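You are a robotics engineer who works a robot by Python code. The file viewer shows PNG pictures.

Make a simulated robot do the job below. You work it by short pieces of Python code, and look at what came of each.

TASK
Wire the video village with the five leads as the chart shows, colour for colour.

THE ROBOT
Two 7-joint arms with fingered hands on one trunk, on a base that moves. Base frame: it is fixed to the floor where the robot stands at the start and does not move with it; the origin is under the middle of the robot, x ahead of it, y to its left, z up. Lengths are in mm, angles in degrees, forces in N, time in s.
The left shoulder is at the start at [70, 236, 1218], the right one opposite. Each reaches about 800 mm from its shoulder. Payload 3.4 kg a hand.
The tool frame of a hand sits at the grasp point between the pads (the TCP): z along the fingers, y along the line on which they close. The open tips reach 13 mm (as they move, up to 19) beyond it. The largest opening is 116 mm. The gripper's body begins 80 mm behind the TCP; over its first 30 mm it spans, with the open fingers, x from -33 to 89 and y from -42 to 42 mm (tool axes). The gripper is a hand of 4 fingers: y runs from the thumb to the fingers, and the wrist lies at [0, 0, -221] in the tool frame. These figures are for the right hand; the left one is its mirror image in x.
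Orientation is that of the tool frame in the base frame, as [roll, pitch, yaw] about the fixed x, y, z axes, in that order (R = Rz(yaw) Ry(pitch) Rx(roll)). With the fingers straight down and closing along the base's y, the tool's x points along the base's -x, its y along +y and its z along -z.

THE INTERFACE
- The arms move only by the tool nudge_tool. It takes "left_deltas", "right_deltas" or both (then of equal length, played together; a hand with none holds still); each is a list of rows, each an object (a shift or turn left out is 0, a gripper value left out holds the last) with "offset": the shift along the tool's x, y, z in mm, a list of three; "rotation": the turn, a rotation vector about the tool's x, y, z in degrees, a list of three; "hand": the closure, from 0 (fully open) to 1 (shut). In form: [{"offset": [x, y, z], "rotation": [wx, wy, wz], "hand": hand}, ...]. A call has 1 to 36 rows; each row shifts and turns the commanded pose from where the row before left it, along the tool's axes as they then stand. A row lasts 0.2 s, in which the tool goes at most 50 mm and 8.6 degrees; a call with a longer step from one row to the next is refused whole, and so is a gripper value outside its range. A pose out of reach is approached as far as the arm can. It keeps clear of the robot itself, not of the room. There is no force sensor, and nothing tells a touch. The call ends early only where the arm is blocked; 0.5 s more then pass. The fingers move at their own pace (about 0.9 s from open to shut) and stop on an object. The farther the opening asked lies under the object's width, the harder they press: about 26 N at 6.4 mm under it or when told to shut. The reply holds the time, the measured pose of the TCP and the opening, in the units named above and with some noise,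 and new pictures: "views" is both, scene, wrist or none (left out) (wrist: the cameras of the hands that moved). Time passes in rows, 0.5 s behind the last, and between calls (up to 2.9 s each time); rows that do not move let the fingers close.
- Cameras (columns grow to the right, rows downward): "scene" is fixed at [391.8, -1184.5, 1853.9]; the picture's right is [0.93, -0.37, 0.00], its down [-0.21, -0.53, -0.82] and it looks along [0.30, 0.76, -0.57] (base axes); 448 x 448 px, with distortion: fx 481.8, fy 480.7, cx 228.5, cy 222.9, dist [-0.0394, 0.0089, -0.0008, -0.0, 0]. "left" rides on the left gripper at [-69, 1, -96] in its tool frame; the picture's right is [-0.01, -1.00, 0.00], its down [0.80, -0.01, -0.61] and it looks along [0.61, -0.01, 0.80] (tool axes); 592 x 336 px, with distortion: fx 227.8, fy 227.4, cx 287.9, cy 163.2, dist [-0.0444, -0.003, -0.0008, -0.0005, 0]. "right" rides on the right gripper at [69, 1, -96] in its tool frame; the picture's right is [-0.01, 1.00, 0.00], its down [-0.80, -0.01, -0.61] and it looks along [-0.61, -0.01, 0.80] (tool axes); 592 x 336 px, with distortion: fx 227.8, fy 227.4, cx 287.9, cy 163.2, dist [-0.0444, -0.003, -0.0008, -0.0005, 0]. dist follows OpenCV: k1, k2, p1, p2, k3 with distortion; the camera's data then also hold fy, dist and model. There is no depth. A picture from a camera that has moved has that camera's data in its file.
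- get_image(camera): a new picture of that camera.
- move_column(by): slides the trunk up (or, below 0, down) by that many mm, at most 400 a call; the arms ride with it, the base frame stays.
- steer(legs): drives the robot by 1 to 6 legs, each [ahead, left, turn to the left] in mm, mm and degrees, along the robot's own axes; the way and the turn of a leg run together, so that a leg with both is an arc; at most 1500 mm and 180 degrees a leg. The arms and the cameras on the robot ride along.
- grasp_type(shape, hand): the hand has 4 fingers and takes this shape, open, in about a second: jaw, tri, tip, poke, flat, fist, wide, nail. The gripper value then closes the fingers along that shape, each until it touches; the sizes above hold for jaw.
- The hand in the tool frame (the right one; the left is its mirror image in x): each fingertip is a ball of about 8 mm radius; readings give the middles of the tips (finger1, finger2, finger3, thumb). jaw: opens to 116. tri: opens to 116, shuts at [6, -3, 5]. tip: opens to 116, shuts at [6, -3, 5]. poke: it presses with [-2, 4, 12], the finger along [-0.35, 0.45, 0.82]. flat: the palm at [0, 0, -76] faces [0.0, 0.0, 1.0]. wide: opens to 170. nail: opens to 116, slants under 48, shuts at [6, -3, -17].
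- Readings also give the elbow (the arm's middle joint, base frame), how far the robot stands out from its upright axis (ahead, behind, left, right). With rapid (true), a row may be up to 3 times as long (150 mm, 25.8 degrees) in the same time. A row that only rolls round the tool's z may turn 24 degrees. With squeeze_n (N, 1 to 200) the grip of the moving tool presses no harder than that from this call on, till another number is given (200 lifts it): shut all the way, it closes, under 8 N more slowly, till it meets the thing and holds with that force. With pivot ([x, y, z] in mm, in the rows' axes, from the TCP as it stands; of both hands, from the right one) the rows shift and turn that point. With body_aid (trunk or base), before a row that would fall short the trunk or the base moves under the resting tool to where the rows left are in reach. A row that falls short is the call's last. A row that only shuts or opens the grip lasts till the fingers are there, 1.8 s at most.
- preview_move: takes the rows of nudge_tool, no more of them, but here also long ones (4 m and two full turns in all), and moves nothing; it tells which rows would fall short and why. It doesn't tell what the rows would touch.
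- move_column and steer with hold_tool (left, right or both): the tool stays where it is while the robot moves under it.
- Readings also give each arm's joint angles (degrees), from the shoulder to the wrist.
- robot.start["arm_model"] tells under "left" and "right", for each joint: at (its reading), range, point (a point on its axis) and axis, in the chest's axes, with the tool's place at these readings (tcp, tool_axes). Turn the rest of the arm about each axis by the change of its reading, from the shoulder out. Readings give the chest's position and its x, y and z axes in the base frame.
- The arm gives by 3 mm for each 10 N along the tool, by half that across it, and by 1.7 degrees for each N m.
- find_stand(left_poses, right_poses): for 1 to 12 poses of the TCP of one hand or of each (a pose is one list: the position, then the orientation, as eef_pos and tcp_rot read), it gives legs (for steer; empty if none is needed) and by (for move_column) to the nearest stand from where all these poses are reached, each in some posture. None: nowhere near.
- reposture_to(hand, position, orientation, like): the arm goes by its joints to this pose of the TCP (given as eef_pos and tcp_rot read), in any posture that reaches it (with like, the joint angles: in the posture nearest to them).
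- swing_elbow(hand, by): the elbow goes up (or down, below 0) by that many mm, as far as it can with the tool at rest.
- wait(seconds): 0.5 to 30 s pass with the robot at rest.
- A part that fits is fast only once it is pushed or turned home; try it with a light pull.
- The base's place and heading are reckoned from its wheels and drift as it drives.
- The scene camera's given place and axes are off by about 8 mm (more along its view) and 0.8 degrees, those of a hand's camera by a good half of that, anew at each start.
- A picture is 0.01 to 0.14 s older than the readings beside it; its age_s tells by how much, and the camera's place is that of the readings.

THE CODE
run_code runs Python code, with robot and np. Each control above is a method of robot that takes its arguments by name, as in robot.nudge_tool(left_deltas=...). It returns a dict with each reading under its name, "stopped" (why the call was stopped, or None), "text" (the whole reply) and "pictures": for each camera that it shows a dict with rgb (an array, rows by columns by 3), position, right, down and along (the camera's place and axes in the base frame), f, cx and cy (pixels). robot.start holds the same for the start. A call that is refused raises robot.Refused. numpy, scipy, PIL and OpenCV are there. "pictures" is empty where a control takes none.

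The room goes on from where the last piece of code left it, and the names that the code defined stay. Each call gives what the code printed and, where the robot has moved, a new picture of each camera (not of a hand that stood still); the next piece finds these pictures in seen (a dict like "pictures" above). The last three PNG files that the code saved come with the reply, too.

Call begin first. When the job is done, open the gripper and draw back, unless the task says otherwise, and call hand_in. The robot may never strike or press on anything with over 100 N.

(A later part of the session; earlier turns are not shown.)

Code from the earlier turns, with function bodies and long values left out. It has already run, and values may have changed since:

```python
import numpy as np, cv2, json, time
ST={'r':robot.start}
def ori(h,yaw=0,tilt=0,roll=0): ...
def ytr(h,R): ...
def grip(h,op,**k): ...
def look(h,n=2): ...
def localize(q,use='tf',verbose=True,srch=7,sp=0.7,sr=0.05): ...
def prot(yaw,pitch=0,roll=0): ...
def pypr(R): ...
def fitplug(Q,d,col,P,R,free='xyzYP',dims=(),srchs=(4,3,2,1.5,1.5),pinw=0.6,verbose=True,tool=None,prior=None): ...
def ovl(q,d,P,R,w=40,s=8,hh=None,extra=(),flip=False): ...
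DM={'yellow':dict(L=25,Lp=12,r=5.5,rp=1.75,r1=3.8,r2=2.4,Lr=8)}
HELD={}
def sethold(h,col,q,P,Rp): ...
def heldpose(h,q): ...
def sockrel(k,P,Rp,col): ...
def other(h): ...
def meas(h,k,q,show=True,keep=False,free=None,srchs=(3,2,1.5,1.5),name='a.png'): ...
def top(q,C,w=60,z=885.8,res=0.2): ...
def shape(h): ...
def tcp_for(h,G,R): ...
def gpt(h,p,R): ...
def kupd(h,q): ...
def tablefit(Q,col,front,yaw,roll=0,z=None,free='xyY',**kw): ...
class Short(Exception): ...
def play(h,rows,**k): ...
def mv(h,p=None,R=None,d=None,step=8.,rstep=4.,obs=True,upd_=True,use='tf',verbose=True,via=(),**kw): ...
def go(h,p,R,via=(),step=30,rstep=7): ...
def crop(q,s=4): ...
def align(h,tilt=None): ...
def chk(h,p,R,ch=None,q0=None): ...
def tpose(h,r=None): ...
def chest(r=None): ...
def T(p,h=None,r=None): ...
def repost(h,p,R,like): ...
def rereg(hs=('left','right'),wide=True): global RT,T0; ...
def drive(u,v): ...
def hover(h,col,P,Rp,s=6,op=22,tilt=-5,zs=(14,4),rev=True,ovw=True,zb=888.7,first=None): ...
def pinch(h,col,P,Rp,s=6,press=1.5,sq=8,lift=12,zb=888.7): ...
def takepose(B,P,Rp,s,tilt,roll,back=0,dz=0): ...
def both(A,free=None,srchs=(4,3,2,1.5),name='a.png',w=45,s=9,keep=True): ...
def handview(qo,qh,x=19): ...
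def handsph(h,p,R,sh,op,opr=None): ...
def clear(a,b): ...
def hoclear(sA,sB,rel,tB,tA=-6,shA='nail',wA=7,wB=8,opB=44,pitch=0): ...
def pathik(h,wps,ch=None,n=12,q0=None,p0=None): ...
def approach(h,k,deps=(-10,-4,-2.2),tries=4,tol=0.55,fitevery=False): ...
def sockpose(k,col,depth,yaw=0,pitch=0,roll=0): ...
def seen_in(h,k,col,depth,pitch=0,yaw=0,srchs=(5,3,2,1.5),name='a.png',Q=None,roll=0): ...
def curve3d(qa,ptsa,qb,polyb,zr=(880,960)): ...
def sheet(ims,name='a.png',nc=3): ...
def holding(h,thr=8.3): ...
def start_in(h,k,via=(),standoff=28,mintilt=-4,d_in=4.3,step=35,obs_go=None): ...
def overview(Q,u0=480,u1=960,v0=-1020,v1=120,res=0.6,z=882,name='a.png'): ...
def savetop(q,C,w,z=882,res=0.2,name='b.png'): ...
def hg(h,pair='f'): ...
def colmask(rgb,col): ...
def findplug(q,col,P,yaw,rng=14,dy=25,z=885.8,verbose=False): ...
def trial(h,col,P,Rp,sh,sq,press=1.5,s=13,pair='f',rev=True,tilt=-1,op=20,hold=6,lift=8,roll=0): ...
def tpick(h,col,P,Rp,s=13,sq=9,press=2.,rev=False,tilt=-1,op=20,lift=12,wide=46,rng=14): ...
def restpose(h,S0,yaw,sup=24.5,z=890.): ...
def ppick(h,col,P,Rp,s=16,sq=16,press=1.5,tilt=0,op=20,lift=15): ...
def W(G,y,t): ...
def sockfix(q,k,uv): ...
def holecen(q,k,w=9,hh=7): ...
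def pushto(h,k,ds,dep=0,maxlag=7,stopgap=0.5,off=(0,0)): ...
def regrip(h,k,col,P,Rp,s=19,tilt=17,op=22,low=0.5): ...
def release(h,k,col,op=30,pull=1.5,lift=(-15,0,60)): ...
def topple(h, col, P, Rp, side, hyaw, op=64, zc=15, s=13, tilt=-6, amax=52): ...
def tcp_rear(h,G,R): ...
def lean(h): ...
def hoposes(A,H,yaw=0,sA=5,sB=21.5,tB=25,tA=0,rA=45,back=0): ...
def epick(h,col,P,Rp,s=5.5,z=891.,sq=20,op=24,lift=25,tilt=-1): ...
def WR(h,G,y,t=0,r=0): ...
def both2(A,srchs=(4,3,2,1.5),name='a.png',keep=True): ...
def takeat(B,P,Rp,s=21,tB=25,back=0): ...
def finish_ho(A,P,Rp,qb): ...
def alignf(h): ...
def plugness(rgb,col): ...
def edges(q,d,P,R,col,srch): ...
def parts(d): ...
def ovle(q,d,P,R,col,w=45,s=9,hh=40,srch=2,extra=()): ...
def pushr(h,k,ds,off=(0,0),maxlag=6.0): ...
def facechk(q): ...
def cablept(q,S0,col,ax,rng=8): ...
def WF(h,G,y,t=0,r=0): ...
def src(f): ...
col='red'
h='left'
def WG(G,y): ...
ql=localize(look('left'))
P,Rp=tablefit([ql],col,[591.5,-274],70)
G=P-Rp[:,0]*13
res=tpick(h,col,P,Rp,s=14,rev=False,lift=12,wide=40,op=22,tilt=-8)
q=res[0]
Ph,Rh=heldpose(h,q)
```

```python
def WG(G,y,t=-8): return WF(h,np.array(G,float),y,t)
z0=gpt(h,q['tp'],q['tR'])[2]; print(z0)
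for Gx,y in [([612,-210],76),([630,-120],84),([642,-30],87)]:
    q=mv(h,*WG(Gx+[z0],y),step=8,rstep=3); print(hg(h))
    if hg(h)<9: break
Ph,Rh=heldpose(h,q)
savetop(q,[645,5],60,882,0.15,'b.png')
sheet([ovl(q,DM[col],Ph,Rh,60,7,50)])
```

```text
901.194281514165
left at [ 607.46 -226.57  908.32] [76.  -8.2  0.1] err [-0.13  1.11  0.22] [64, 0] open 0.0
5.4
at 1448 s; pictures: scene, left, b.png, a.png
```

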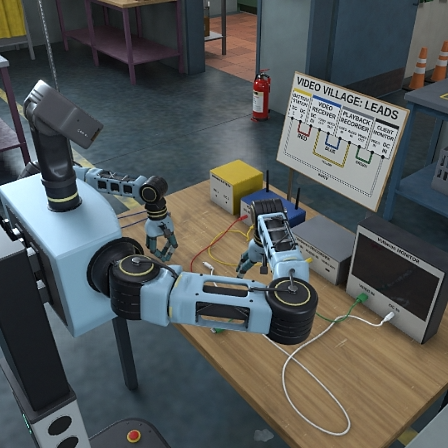

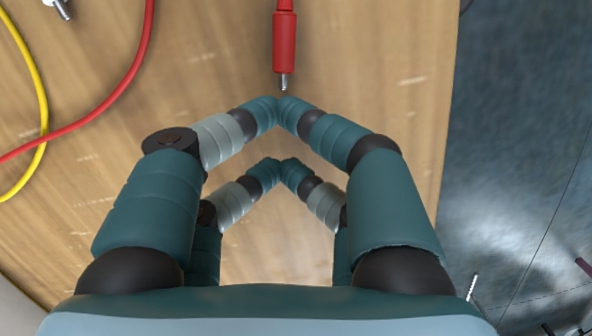

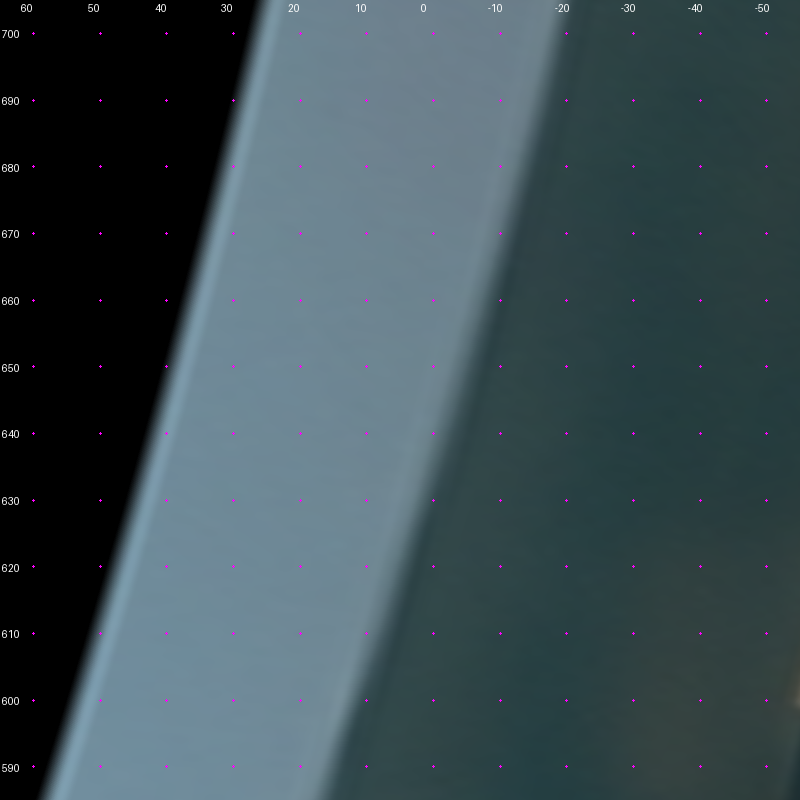

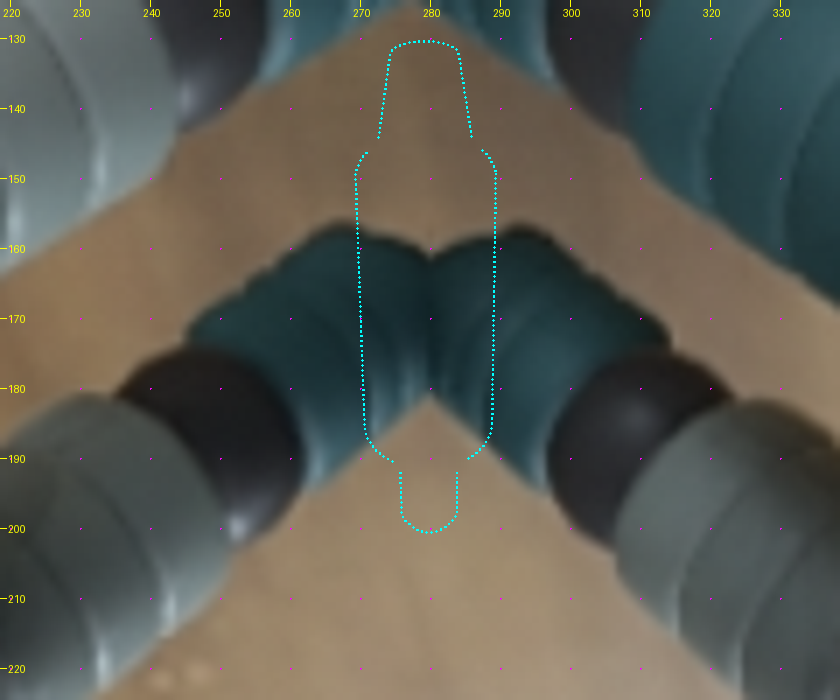

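```python
HELD.pop(h,None)
grip(h,40)
q=mv(h,*WG([592,-272,935],75,-1))
r_=findplug(q,col,np.array([596,-258,885.75]),75); print(r_)
```

```text
left at [ 588.61 -291.86  939.49] [75.2 -0.8  0.2] err [ 1.51 -1.59 -0.14] [52, 0] open 40.0
(array([ 596.73, -259.59,  885.75]), array([[ 0.27, -0.96,  0.  ],
       [ 0.96,  0.27,  0.  ],
       [ 0.  ,  0.  ,  1.  ]]))
at 1451 s; pictures: scene, left
```

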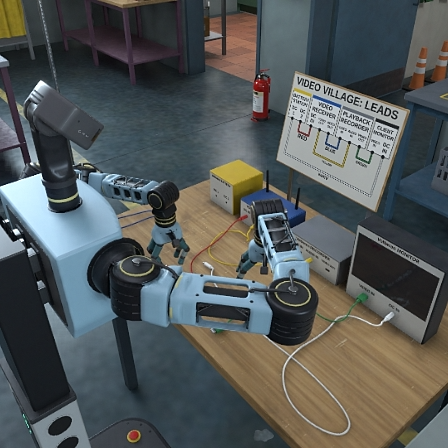

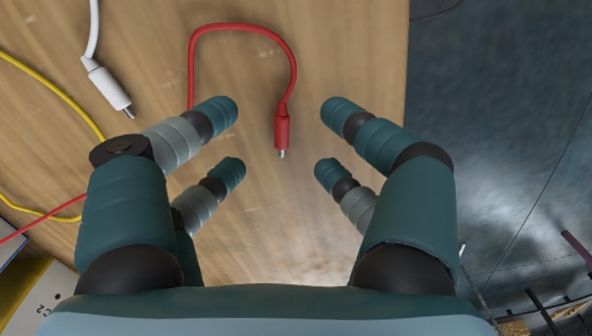

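```python
P,Rp=r_
res=tpick(h,col,P,Rp,s=14,rev=False,lift=1.2,wide=40,op=22,tilt=-2)
q=res[0]; z0=gpt(h,q['tp'],q['tR'])[2]; print(z0,hg(h))
for Gx,y in [([610,-225],78),([622,-170],82)]:
    q=mv(h,*WG(Gx+[z0],y,-2),step=6,rstep=3); print(hg(h),gpt(h,q['tp'],q['tR']))
    if hg(h)<9: break
Ph,Rh=heldpose(h,q)
sheet([ovl(q,DM[col],Ph,Rh,60,7,50)])
```

```text
found [1220.9  596.7 -260.1   74.1]
plug [ 596.75 -259.45  885.75] [74.5 -0.   0. ] tip [ 599.43 -249.81  885.75] n [78] res 0.07 sd [0.05 0.09 0.14] {}
plug [ 593.45 -259.72  887.05] [79.4 -4.  -0. ] tip [ 595.28 -249.92  886.36] n [63] res 0.18 sd [0.09 0.2  0.24 0.17 0.66] {}
halfgap 10.85 10.1
892.145907545226 10.1
left at [ 604.96 -242.12  896.82] [78.1 -2.2 -0. ] err [-1.13  1.31 -0.29] [46, 0] open 0.2
10.1 [ 608.85 -223.7   891.8 ]
left at [ 619.62 -189.65  896.93] [82.1 -1.9  0.1] err [ 0.24 -1.   -0.18] [63, 0] open 0.2
10.1 [ 622.21 -170.99  892.  ]
at 1464 s; pictures: scene, left, a.png
```

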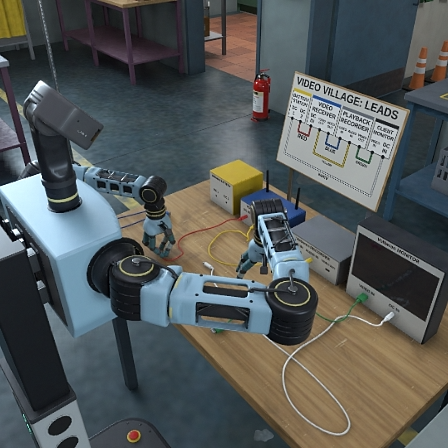

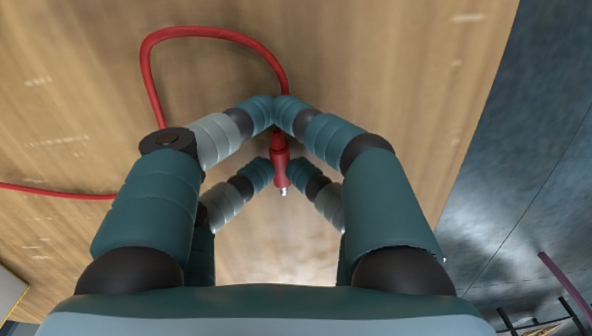

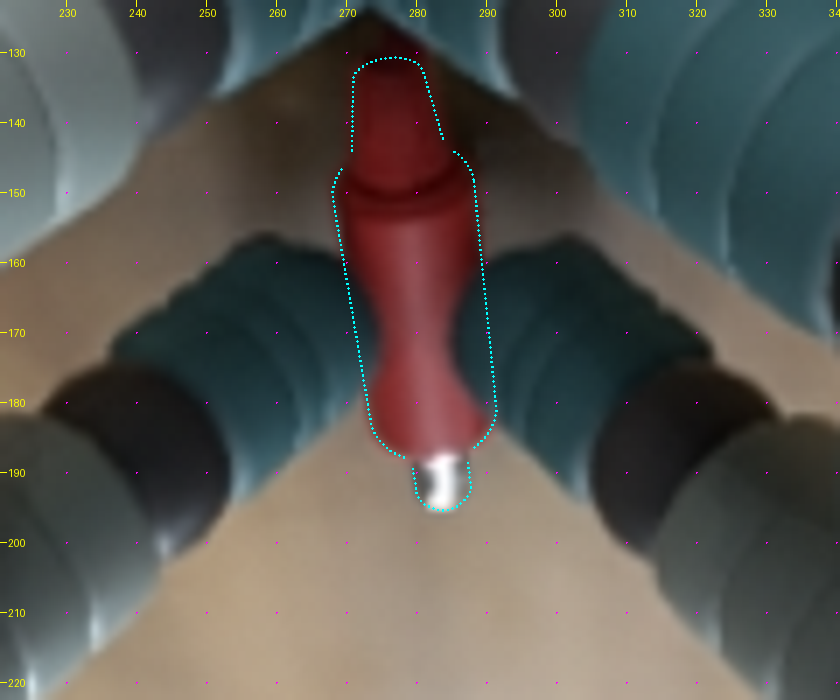

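```python
for Gx,y in [([632,-100],84),([640,-45],85),([643,-16],85)]:
    q=mv(h,*WG(Gx+[z0],y,-2),step=6,rstep=3); print(hg(h),gpt(h,q['tp'],q['tR']))
    if hg(h)<9: break
grip(h,22)
q=mv(h,d=[0,0,35])
grip(h,40)
q=localize(look(h)); qr=localize(look('right'))
savetop(q,[645,-5],70,882,0.15,'b.png')
```

```text
left at [ 628.86 -116.54  896.97] [84.  -2.   0.1] err [-1.17  2.19 -0.13] [60, 0] open 0.2
10.1 [630.82 -97.81 892.  ]
left at [639.78 -64.33 897.15] [85.  -1.8 -0.1] err [ 1.42 -0.56  0.04] [62, 0] open 0.2
10.1 [641.44 -45.55 892.24]
left at [641.63 -34.36 898.14] [84.9 -1.6 -0.1] err [0.27 0.41 1.04] [49, 0] open 0.2
8.2 [643.32 -15.56 893.31]
left at [641.24 -34.83 931.61] [85.  -1.7 -0.1] err [-0.33 -0.38 -1.3 ] [65, 0] open 22.2
loc left [-0.51 -0.43  0.83  0.    0.08  0.03] [63, 0] 0.16 tcp [641.07 -34.7  931.56] [84.93 -1.74 -0.1 ]
loc right [-0.42 -1.54  0.02 -0.05 -0.   -0.03] [97, 10] 0.08 tcp [ 689.39 -589.5  1020.11] [44.87  9.52 -0.12]
at 1475 s; pictures: scene, left, b.png
```

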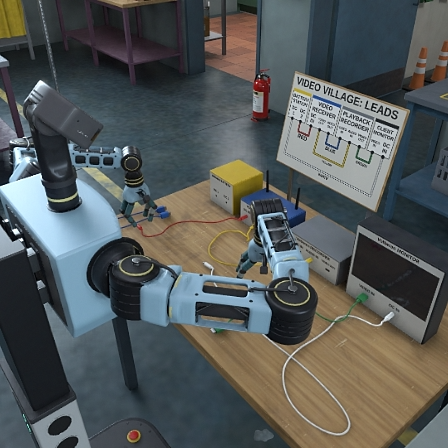

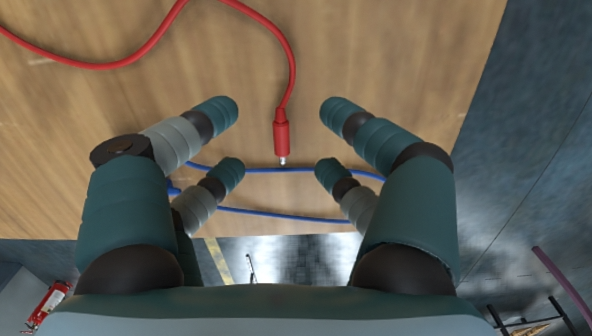

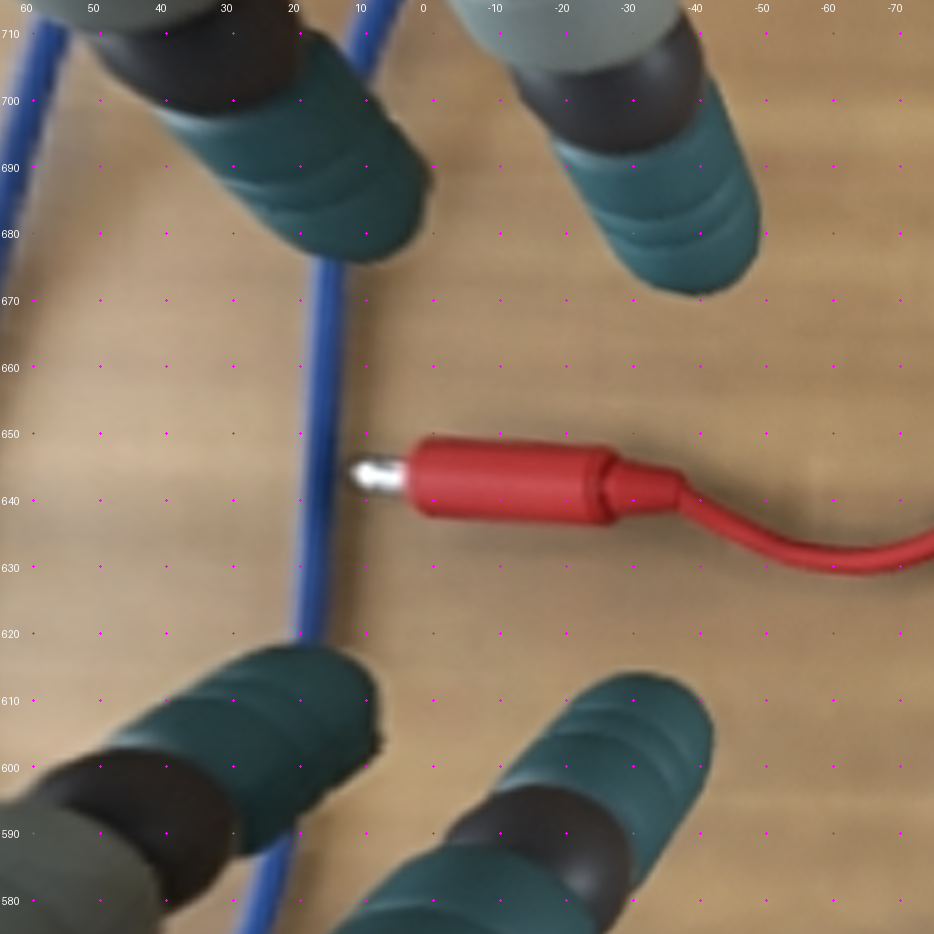

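```python
P,Rp=findplug(q,col,np.array([643,0.5,885.75]),86)
res=tpick(h,col,P,Rp,s=13,rev=False,lift=8.5,wide=40,op=22,tilt=-1)
q=res[0]; print(gpt(h,q['tp'],q['tR']),hg(h))
S0=np.array([644.2,16.7])
p_,R_=restpose(h,S0,86.5,sup=24,z=890.8)
Pp=p_+R_@HELD[h]['p']; Rq=R_@HELD[h]['R']; print(p_,ytr(h,R_),Pp,pypr(Rq),gpt(h,p_,R_))
```

```text
found [1223.7  643.2   -0.4   86.9]
plug [643.21  -1.43 885.75] [86.8 -0.   0. ] tip [643.76   8.55 885.75] n [83] res 0.12 sd [0.04 0.1  0.15] {}
plug [643.6   -1.2  895.93] [91.7  0.5 -0. ] tip [643.31   8.79 896.01] n [60] res 0.21 sd [0.09 0.2  0.23 0.23 0.78] {}
halfgap 11.25 11.25
[643.25 -13.02 899.13] 11.25
[641.48  10.21 898.88] [81.56 -1.12  0.05] [645.67  40.65 891.01] [86.5  0.5 -0. ] [644.25  28.92 894.21]
at 1484 s; pictures: scene, left
```

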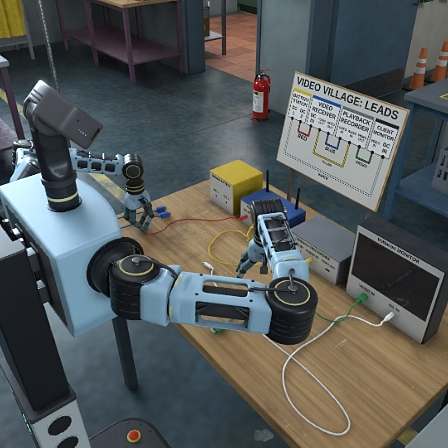

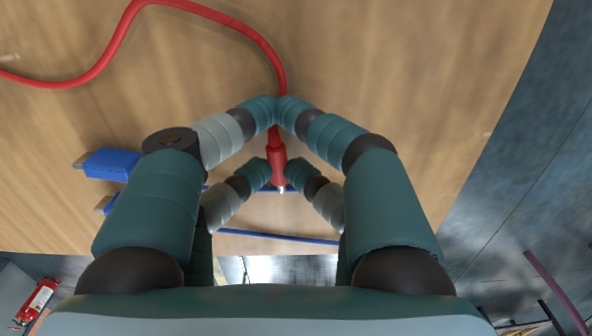

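```python
q=mv(h,p_+[0,0,4.5],R_,step=5,rstep=2); print(hg(h))
if hg(h)>9.5:
    q=mv(h,p_,R_,step=2); print(hg(h))
Ph,Rh=heldpose(h,q); print(Ph,pypr(Rh))
ims=[ovl(q,DM[col],Ph,Rh,50,7,45)]
grip(h,13); grip(h,20)
q1=mv(h,d=[0,0,25],step=4)
ims.append(ovl(q1,DM[col],Ph,Rh,50,7,45)); sheet(ims)
```

```text
left at [640.51   9.65 903.83] [81.6 -1.2  0.2] err [-0.96 -0.56  0.45] [27, 0] open 0.2
11.25
left at [641.21   9.71 899.35] [81.6 -1.1  0.2] err [-0.26 -0.5   0.47] [27, 0] open 0.2
11.25
[645.36  40.15 891.46] [86.54  0.48  0.11]
left at [642.05   9.19 923.33] [81.6 -1.1  0.1] err [ 0.74 -0.72 -0.83] [30, 0] open 20.7
at 1491 s; pictures: scene, left, a.png
```

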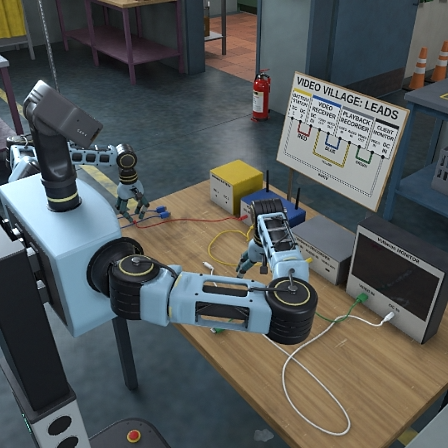

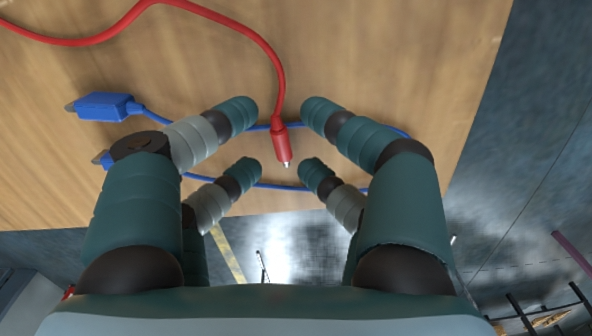

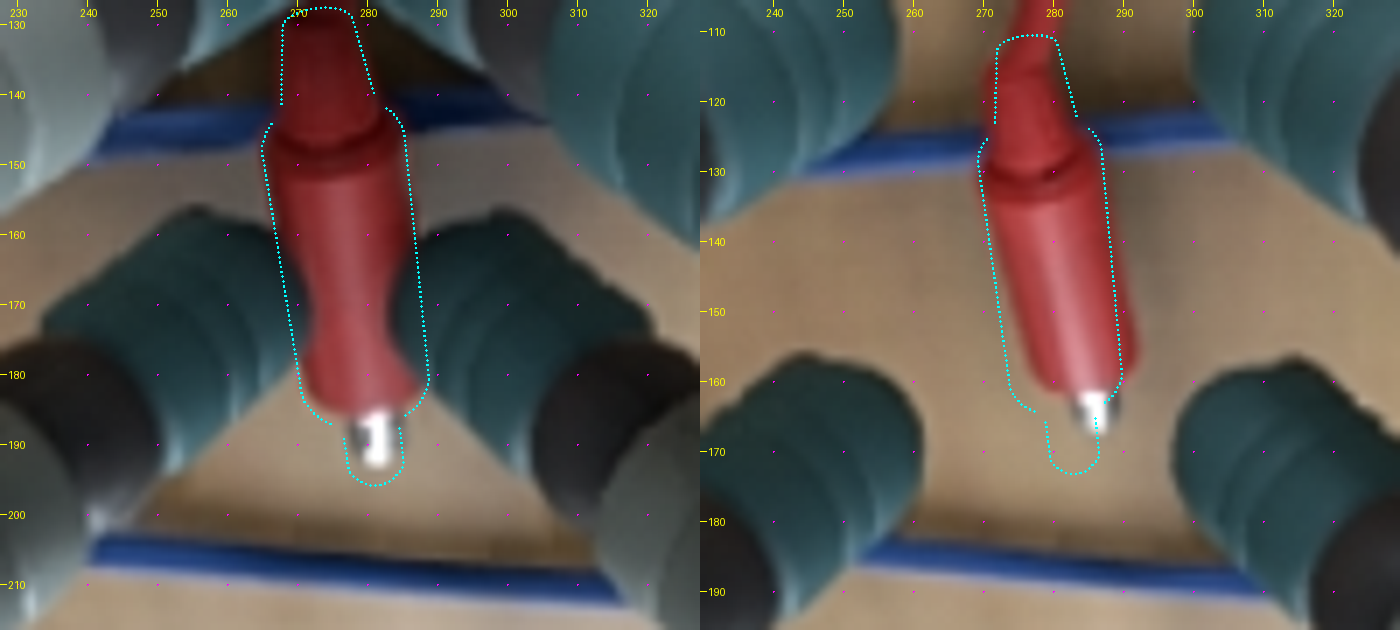

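```python
HELD.pop(h,None)
grip(h,50)
q2=mv(h,*WG([644,75,935],88,-10),step=10)
q3=mv(h,*WG([615,35,935],70,-5),step=10)
q4=mv(h,*WG([644,25,930],90,0),step=10)
P0=np.array([644,41.5,885.9]); R0=prot(90,-10,0)
print(pypr(R0),R0[:,0])
out=fitplug([q1,q2,q3,q4],DM[col],col,P0,R0,free='xyzYP',srchs=(5,4,3,2,1.5)); P,Rp=out[:2]
sheet([ovl(q,DM[col],P,Rp,36,8,36) for q in (q2,q3,q4)])
```

```text
left at [643.98  57.07 942.86] [ 88.1 -10.3  -0.2] err [0.6  0.03 0.33] [18, 0] open 49.9
left at [608.66  17.77 942.24] [69.9 -4.9  0.3] err [0.   0.21 1.3 ] [49, 0] open 49.9
left at [643.74   7.02 932.02] [89.9 -0.1 -0.1] err [-0.26  1.02 -2.28] [35, 0] open 49.9
[ 90. -10.   0.] [ 0.    0.98 -0.17]
plug [643.56  40.96 886.24] [ 91.2 -10.3   0. ] tip [643.35  50.79 884.46] n [74, 97, 67, 69] res 0.13 sd [0.03 0.07 0.11 0.09 0.34] {}
at 1497 s; pictures: scene, left, a.png
```

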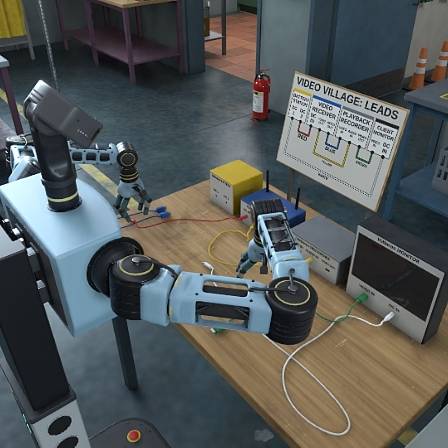

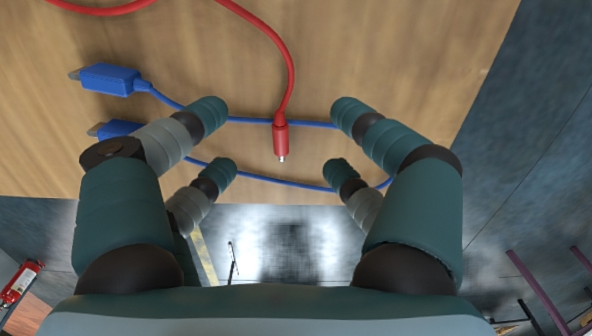

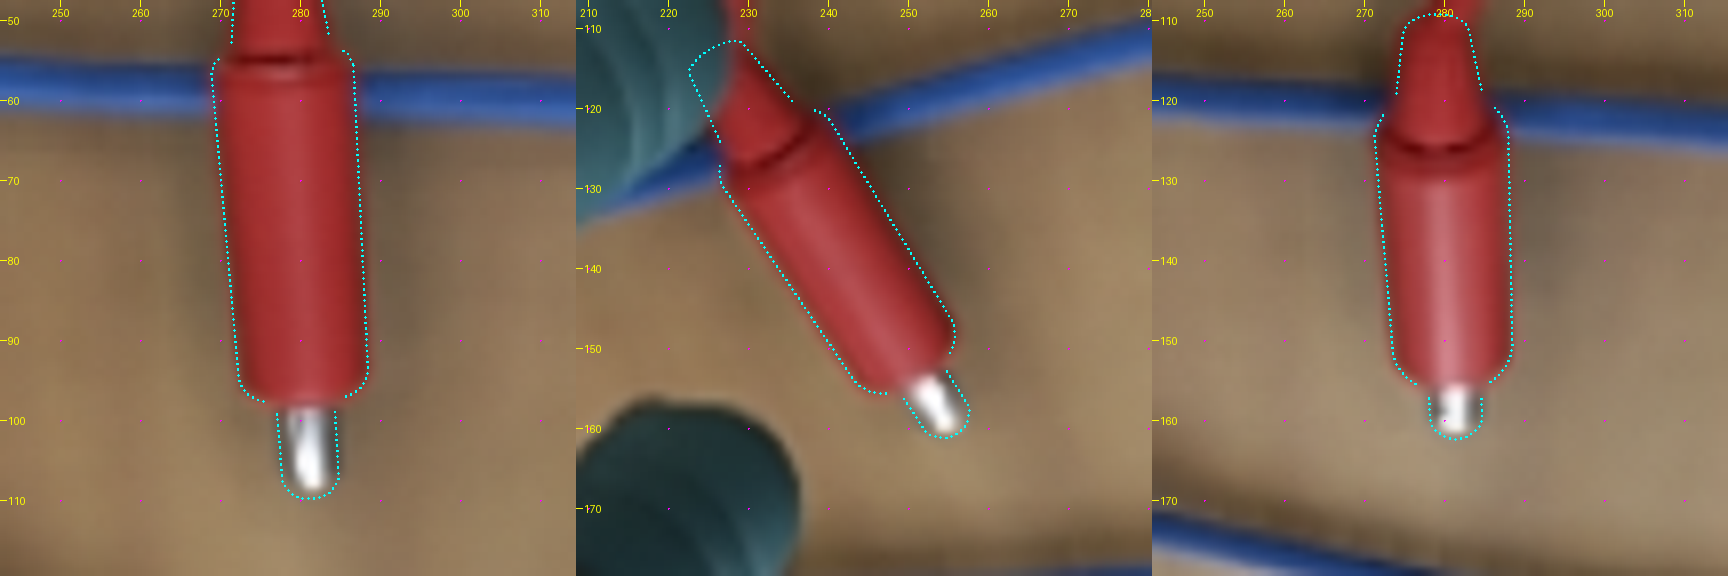

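```python
res=ppick(h,col,P,Rp,s=15)
q=localize(look(h)); Ph,Rh=heldpose(h,q); print(Ph,pypr(Rh),hg(h),hg(h,'r'),gpt(h,q['tp'],q['tR']))
sheet([ovl(q,DM[col],Ph,Rh,70,6,70)])
```

```text
ball z 889.73 axis z 888.91
plug [637.99  41.15 886.24] [101.8 -10.3   0. ] tip [635.98  50.78 884.46] n [76] res 0.25 sd [0.05 0.09 0.15] {}
halfgap 13.85 10.8 [[-18.9, 8.7, 5.1], [19.0, 10.5, 3.8], [19.7, -11.1, 4.1], [-18.9, -8.4, 5.7]]
loc left [ 0.03  0.6   0.41  0.    0.01 -0.09] [25, 0] 0.19 tcp [643.59   7.95 907.49] [91.26  0.35  0.01]
[639.12  42.13 899.16] [101.86 -10.27   0.01] 10.8 8.55 [643.17  26.97 903.3 ]
at 1504 s; pictures: scene, left, a.png
```

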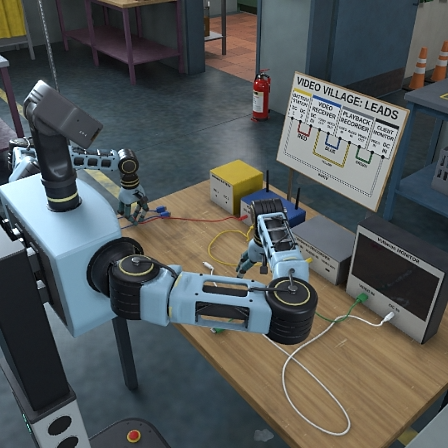

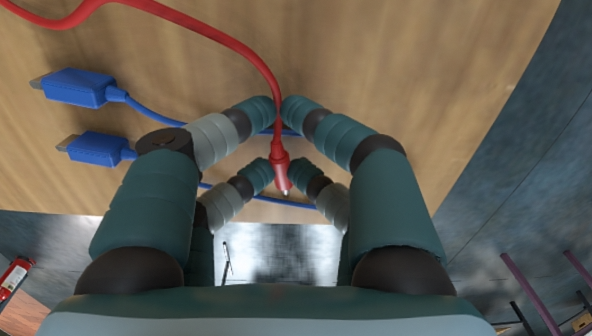

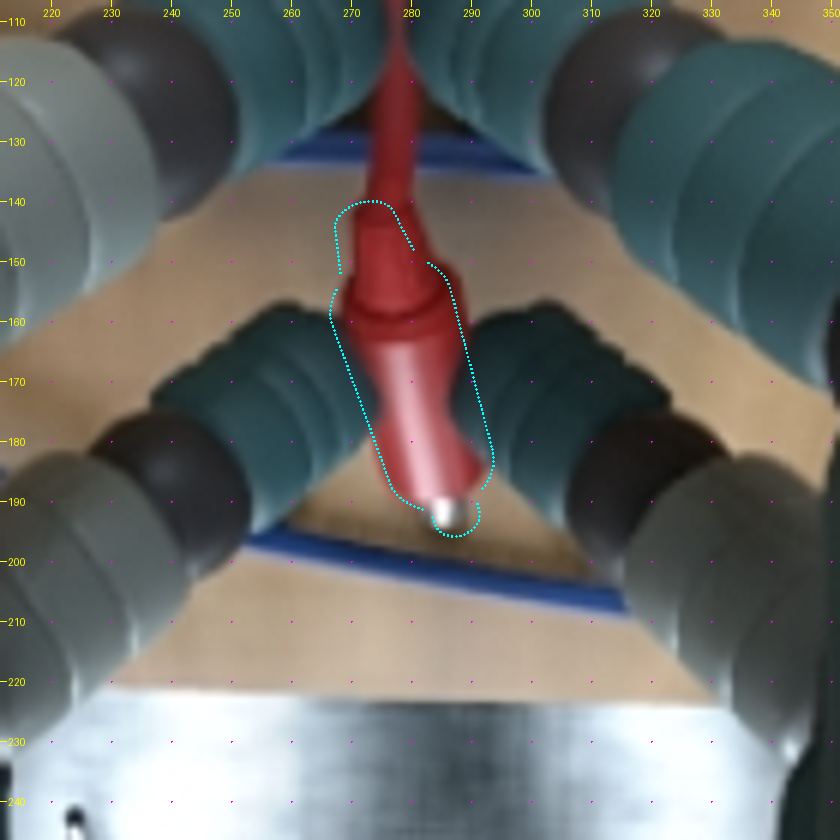

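```python
q=localize(look(h))
best=None
for pt in (-10,-18,-26):
  for dz in (0,-3):
    R0=prot(99,pt,0); G=gpt(h,q['tp'],q['tR']); P0=G+[0,0,-1.5+dz]+R0[:,0]*15
    o=fitplug([q],DM[col],col,P0,R0,free='xyzYP',srchs=(4,3,2,1.5,1.5))
P1,R1=o[:2]
ax=P1+R1[:,0]*((G-P1)@R1[:,0]); print('s',(P1-G)@R1[:,0],'axis-pads',ax-G,hg(h))
sheet([ovl(q,DM[col],P1,R1,40,10,45)])
```

```text
loc left [ 0.04  0.49  0.34  0.01  0.01 -0.11] [26, 0] 0.18 tcp [643.62   7.86 907.38] [91.25  0.36  0.01]
plug [640.04  42.51 897.78] [97.7 -9.7  0. ] tip [638.72  52.28 896.09] n [55] res 0.14 sd [0.06 0.51 0.47 0.16 0.7 ] {}
plug [640.04  42.51 897.78] [97.7 -9.7  0. ] tip [638.72  52.28 896.09] n [55] res 0.14 sd [0.06 0.51 0.47 0.16 0.71] {}
plug [640.03  42.51 897.79] [97.7 -9.6 -0. ] tip [638.72  52.28 896.11] n [55] res 0.15 sd [0.06 0.5  0.46 0.16 0.73] {}
plug [640.04  42.51 897.78] [97.7 -9.7 -0. ] tip [638.72  52.28 896.09] n [55] res 0.15 sd [0.06 0.5  0.47 0.16 0.74] {}
plug [640.26  42.17 897.06] [ 97.1 -12.2   0. ] tip [639.05  51.86 894.94] n [44] res 0.16 sd [0.16 0.51 0.62 0.36 1.12] {}
plug [644.1   37.73 892.95] [ 87.5 -30.1   0. ] tip [644.49  46.38 887.93] n [35] res 0.33 sd [0.11 0.64 0.64 0.35 0.66] {}
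s 14.556690818377998 axis-pads [ 0.34 -1.73 -2.96] 10.8
at 1508 s; pictures: a.png
```

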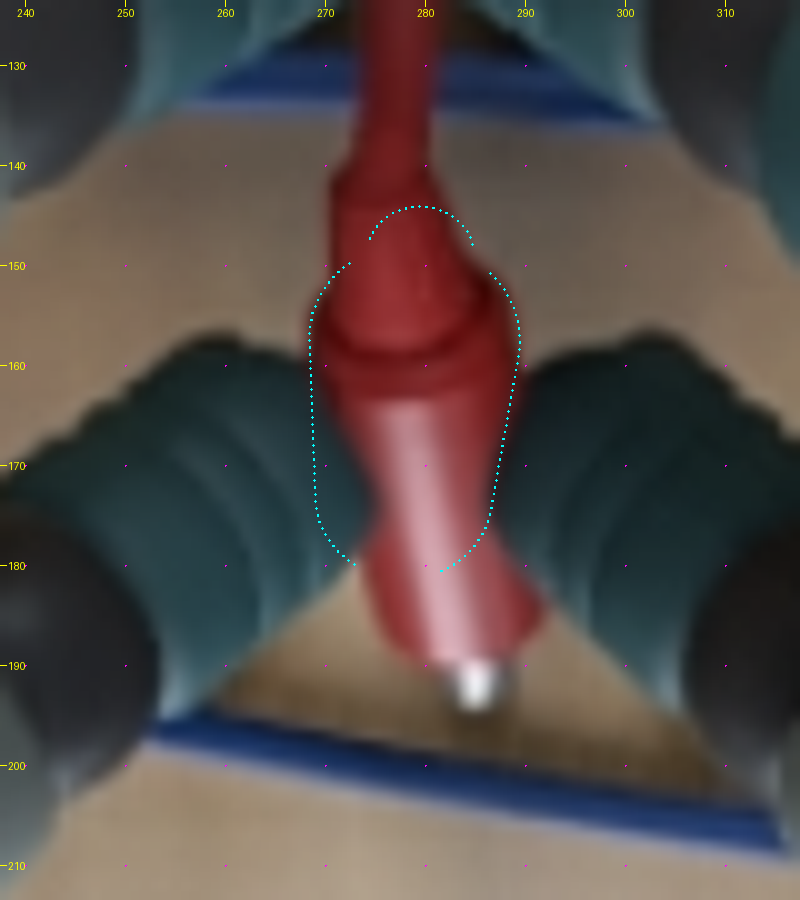

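```python
q=mv(h,d=[0,0,-11.3],step=3); print(gpt(h,q['tp'],q['tR']),hg(h))
grip(h,13); grip(h,22)
q1=mv(h,d=[0,0,25],step=4)
grip(h,50)
q2=mv(h,*WG([644,70,935],90,-10),step=10)
q4=mv(h,*WG([644,25,930],92,0),step=10)
P0=np.array([641,42,886.1]); R0=prot(95,-10,0)
out=fitplug([q1,q2,q4],DM[col],col,P0,R0,free='xyzYP',srchs=(5,4,3,2,1.5)); P,Rp=out[:2]
sheet([ovl(q,DM[col],P,Rp,50,6,56) for q in (q1,q2,q4)])
savetop(q2,[645,15],50,882.1,0.12,'b.png')
```

```text
left at [643.87   6.75 896.57] [91.2  0.4 -0. ] err [ 0.05 -1.05  0.37] [23, 0] open 0.0
[643.46  25.77 892.39] 10.8
left at [643.43   7.04 921.87] [91.3  0.4 -0. ] err [-0.42 -0.09  0.43] [34, 0] open 22.6
left at [643.13  53.4  941.47] [ 90.3 -10.2  -0.2] err [-0.87  1.37 -1.06] [18, 0] open 49.9
left at [644.38   5.07 935.87] [91.7 -0.1  0.1] err [-0.28 -0.94  1.57] [36, 0] open 49.9
plug [643.55  40.61 886.21] [94.2 -8.6 -0. ] tip [642.83  50.47 884.72] n [76, 99, 70] res 0.14 sd [0.03 0.1  0.18 0.09 0.51] {}
at 1520 s; pictures: scene, left, a.png, b.png
```

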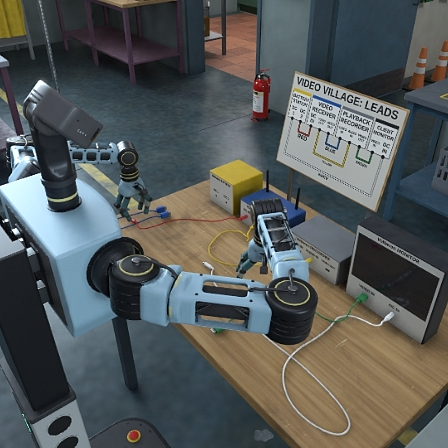

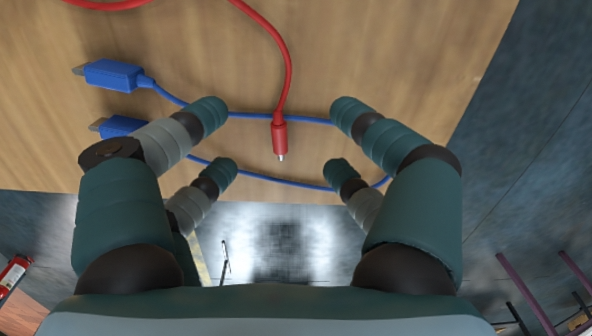

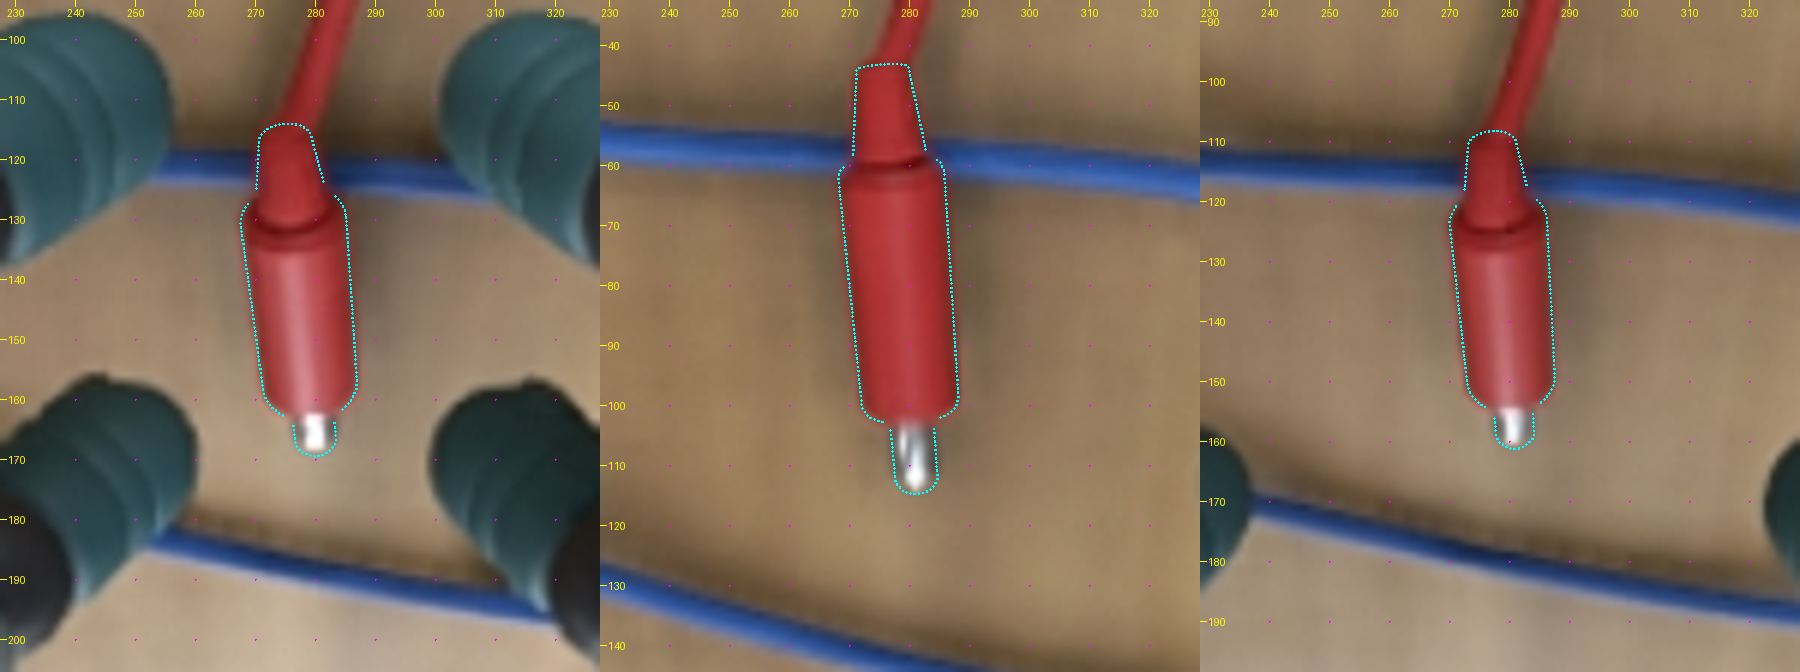

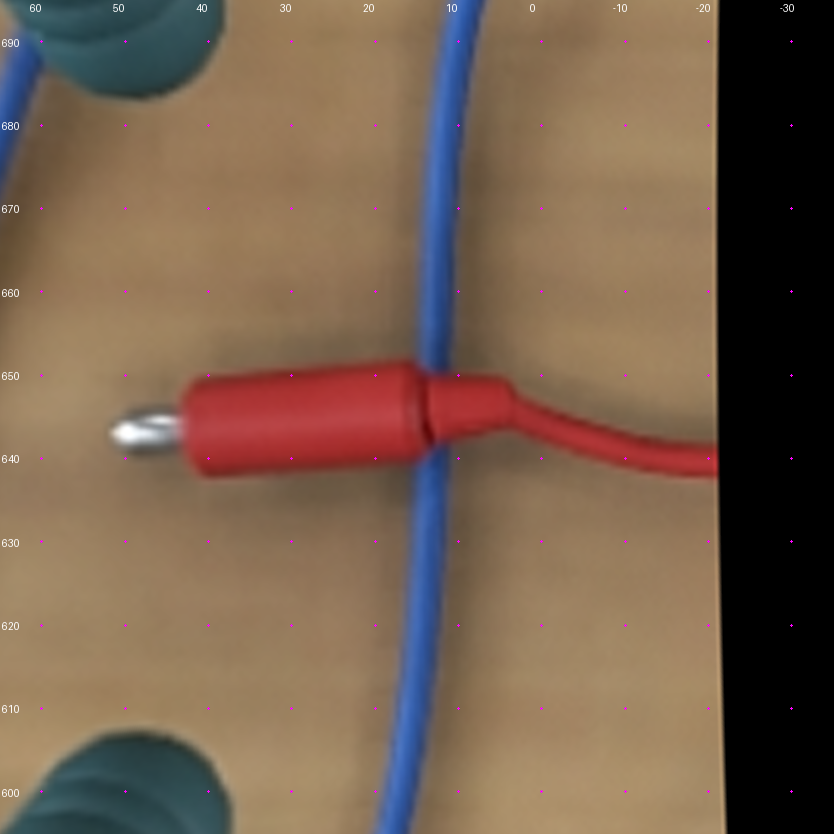

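```python
G=P-Rp[:,0]*16.5; print(G)
grip(h,21)
yw=89.5
q=mv(h,*WG([G[0],G[1],903],yw,0),step=6)
q=mv(h,*WG([G[0],G[1],893],yw,0),step=4); print(gpt(h,q['tp'],q['tR']))
q=mv(h,*WG([G[0],G[1],888.6],yw,0),step=2,upd_=False); print(gpt(h,q['tp'],q['tR']),ST['r'][h+'_fingertips'])
grip(h,0,squeeze_n=16); print(hg(h),hg(h,'r'))
robot.wait(seconds=1.0); q=localize(look(h)); print(q['tips'],gpt(h,q['tp'],q['tR']))
sheet([ovl(q,DM[col],P,Rp,50,8,56)])
```

```text
[644.74  24.34 888.68]
left at [644.32   5.2  907.  ] [89.6  0.   0.2] err [-0.25 -0.14 -0.3 ] [28, 0] open 21.7
left at [645.57   4.81 897.24] [89.6  0.1  0.2] err [ 0.99 -0.53 -0.06] [22, 0] open 21.7
[645.69  23.81 892.96]
left at [644.36   5.3  893.96] [89.6  0.1  0.2] err [-0.22 -0.04  1.06] [21, 0] open 21.7
[644.47  24.31 889.69] [[-18.6, 20.1, 5.1], [19.0, 18.1, 4.7], [18.6, -19.2, 4.3], [-18.3, -17.7, 4.5]]
11.4 7.8
loc left [-1.06 -0.76 -0.61 -0.02  0.03 -0.05] [24, 0] 0.22 tcp [643.61   4.49 894.58] [89.63 -0.1   0.19]
[[-18.6   9.2   5.9]
 [ 19.7  10.4   3.8]
 [ 19.3 -12.4   3.6]
 [-19.5  -6.4   6.2]] [643.72  23.48 890.25]
at 1528 s; pictures: scene, left, a.png
```

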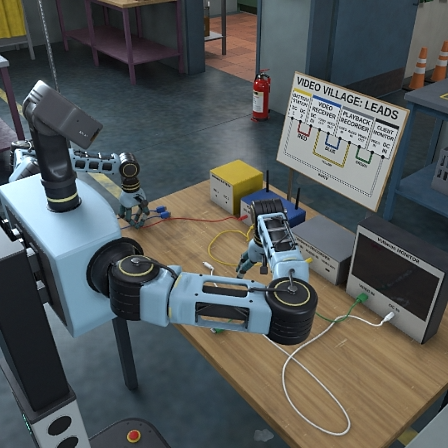

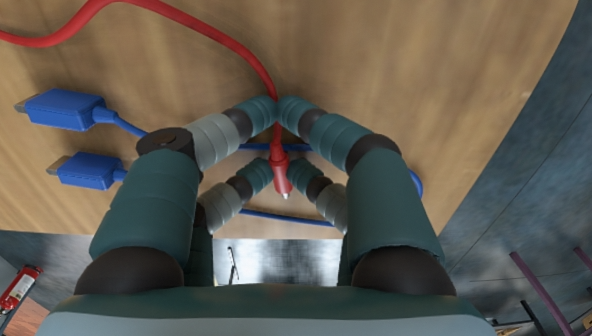

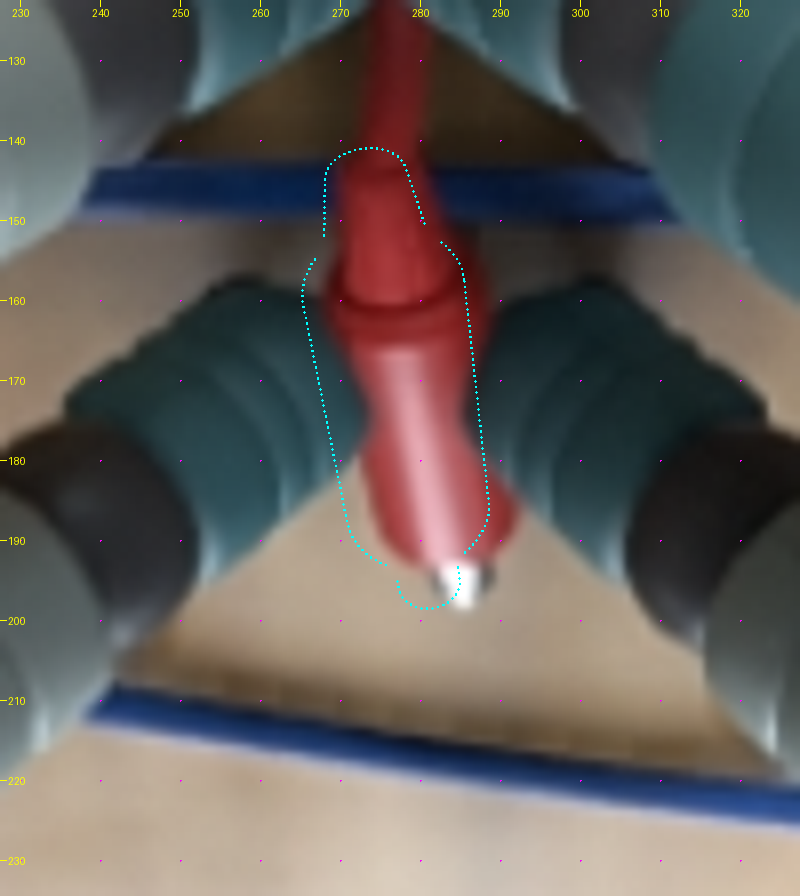

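```python
q=mv(h,d=[0,0,14],step=3); print(hg(h),hg(h,'r'),q['tips'])
def infit(h,col,q,yw,pt,s,dz=-2.5,Q=None):
    R0=prot(yw,pt,0); G=gpt(h,q['tp'],q['tR']); P0=G+[0,0,dz]+R0[:,0]*s
    P1,R1=fitplug(Q or [q],DM[col],col,P0,R0,free='xyzYP',srchs=(4,3,2,1.5,1.5))[:2]
    ax=P1+R1[:,0]*((G-P1)@R1[:,0]); print('s',((P1-G)@R1[:,0]).round(2),'axis-pads',(ax-G).round(2),hg(h))
    sethold(h,col,q,P1,R1); return P1,R1
P1,R1=infit(h,col,q,96,-9,17)
sheet([ovl(q,DM[col],P1,R1,40,10,45)])
```

```text
left at [644.27   5.52 906.67] [89.6  0.   0.2] err [-0.3   0.18 -0.23] [27, 0] open 0.0
10.899999999999999 7.15 [[-19.2   8.1   5.4]
 [ 19.   10.2   3.8]
 [ 19.5 -11.6   4.8]
 [-18.8  -6.2   5.4]]
plug [641.88  42.7  897.41] [96.2 -7.1 -0. ] tip [640.8   52.57 896.17] n [61] res 0.2 sd [0.05 0.55 0.5  0.16 0.85] {}
s 18.82 axis-pads [-0.49 -0.38 -2.64] 10.899999999999999
at 1530 s; pictures: scene, left, a.png
```

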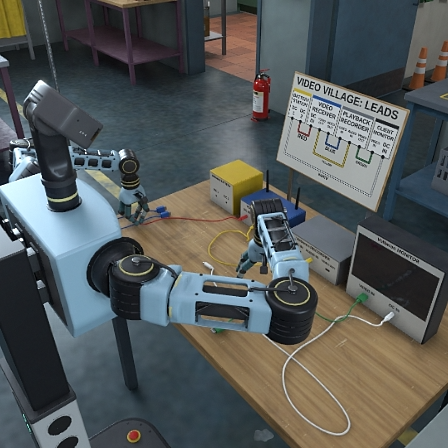

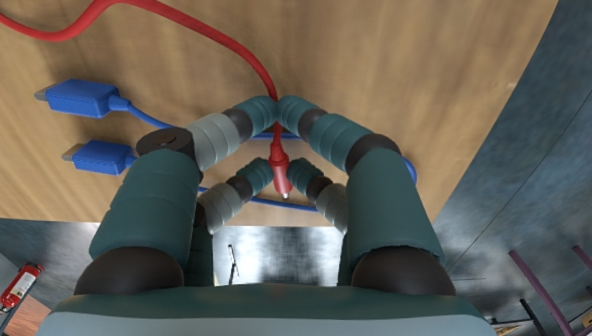

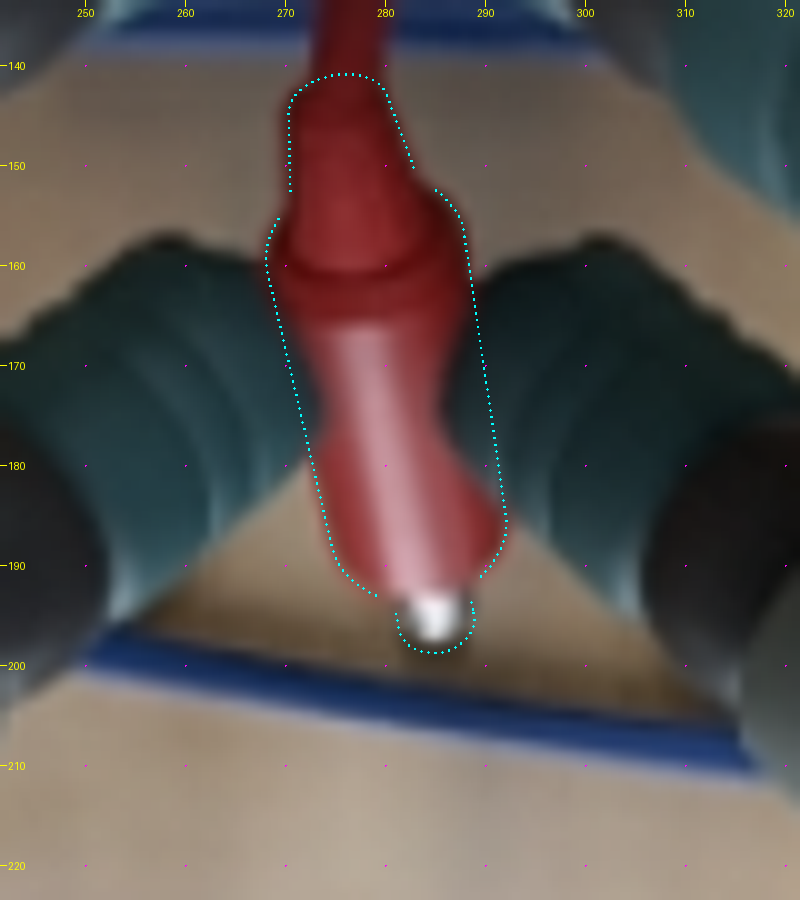

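```python
for Gx,y in [([644,-10,908],80),([655,-60,906],50),([680,-110,906],15),([710,-130,910],-5)]:
    q=mv(h,*WG(Gx,y,0),step=7,rstep=4); print(hg(h),hg(h,'r'))
    if hg(h)<9.5: break
Ph,Rh=heldpose(h,q)
sheet([ovl(q,DM[col],Ph,Rh,40,10,45)])
```

```text
left at [641.03 -28.65 913.19] [80.1 -0.1 -0. ] err [0.33 0.07 0.89] [54, 0] open 0.0
10.899999999999999 7.15
left at [641.85 -74.66 909.28] [50.  -0.1  0. ] err [-0.94 -0.1  -1.02] [88, 0] open 0.0
10.899999999999999 7.15
left at [ 661.09 -115.72  909.19] [15.   0.3 -0. ] err [-0.56 -0.8  -1.11] [107, 0] open 0.0
10.899999999999999 7.15
left at [ 691.68 -129.22  913.94] [-5.   0.   0.2] err [ 0.61 -0.88 -0.36] [76, 0] open 0.0
10.899999999999999 7.15
at 1545 s; pictures: scene, left, a.png
```

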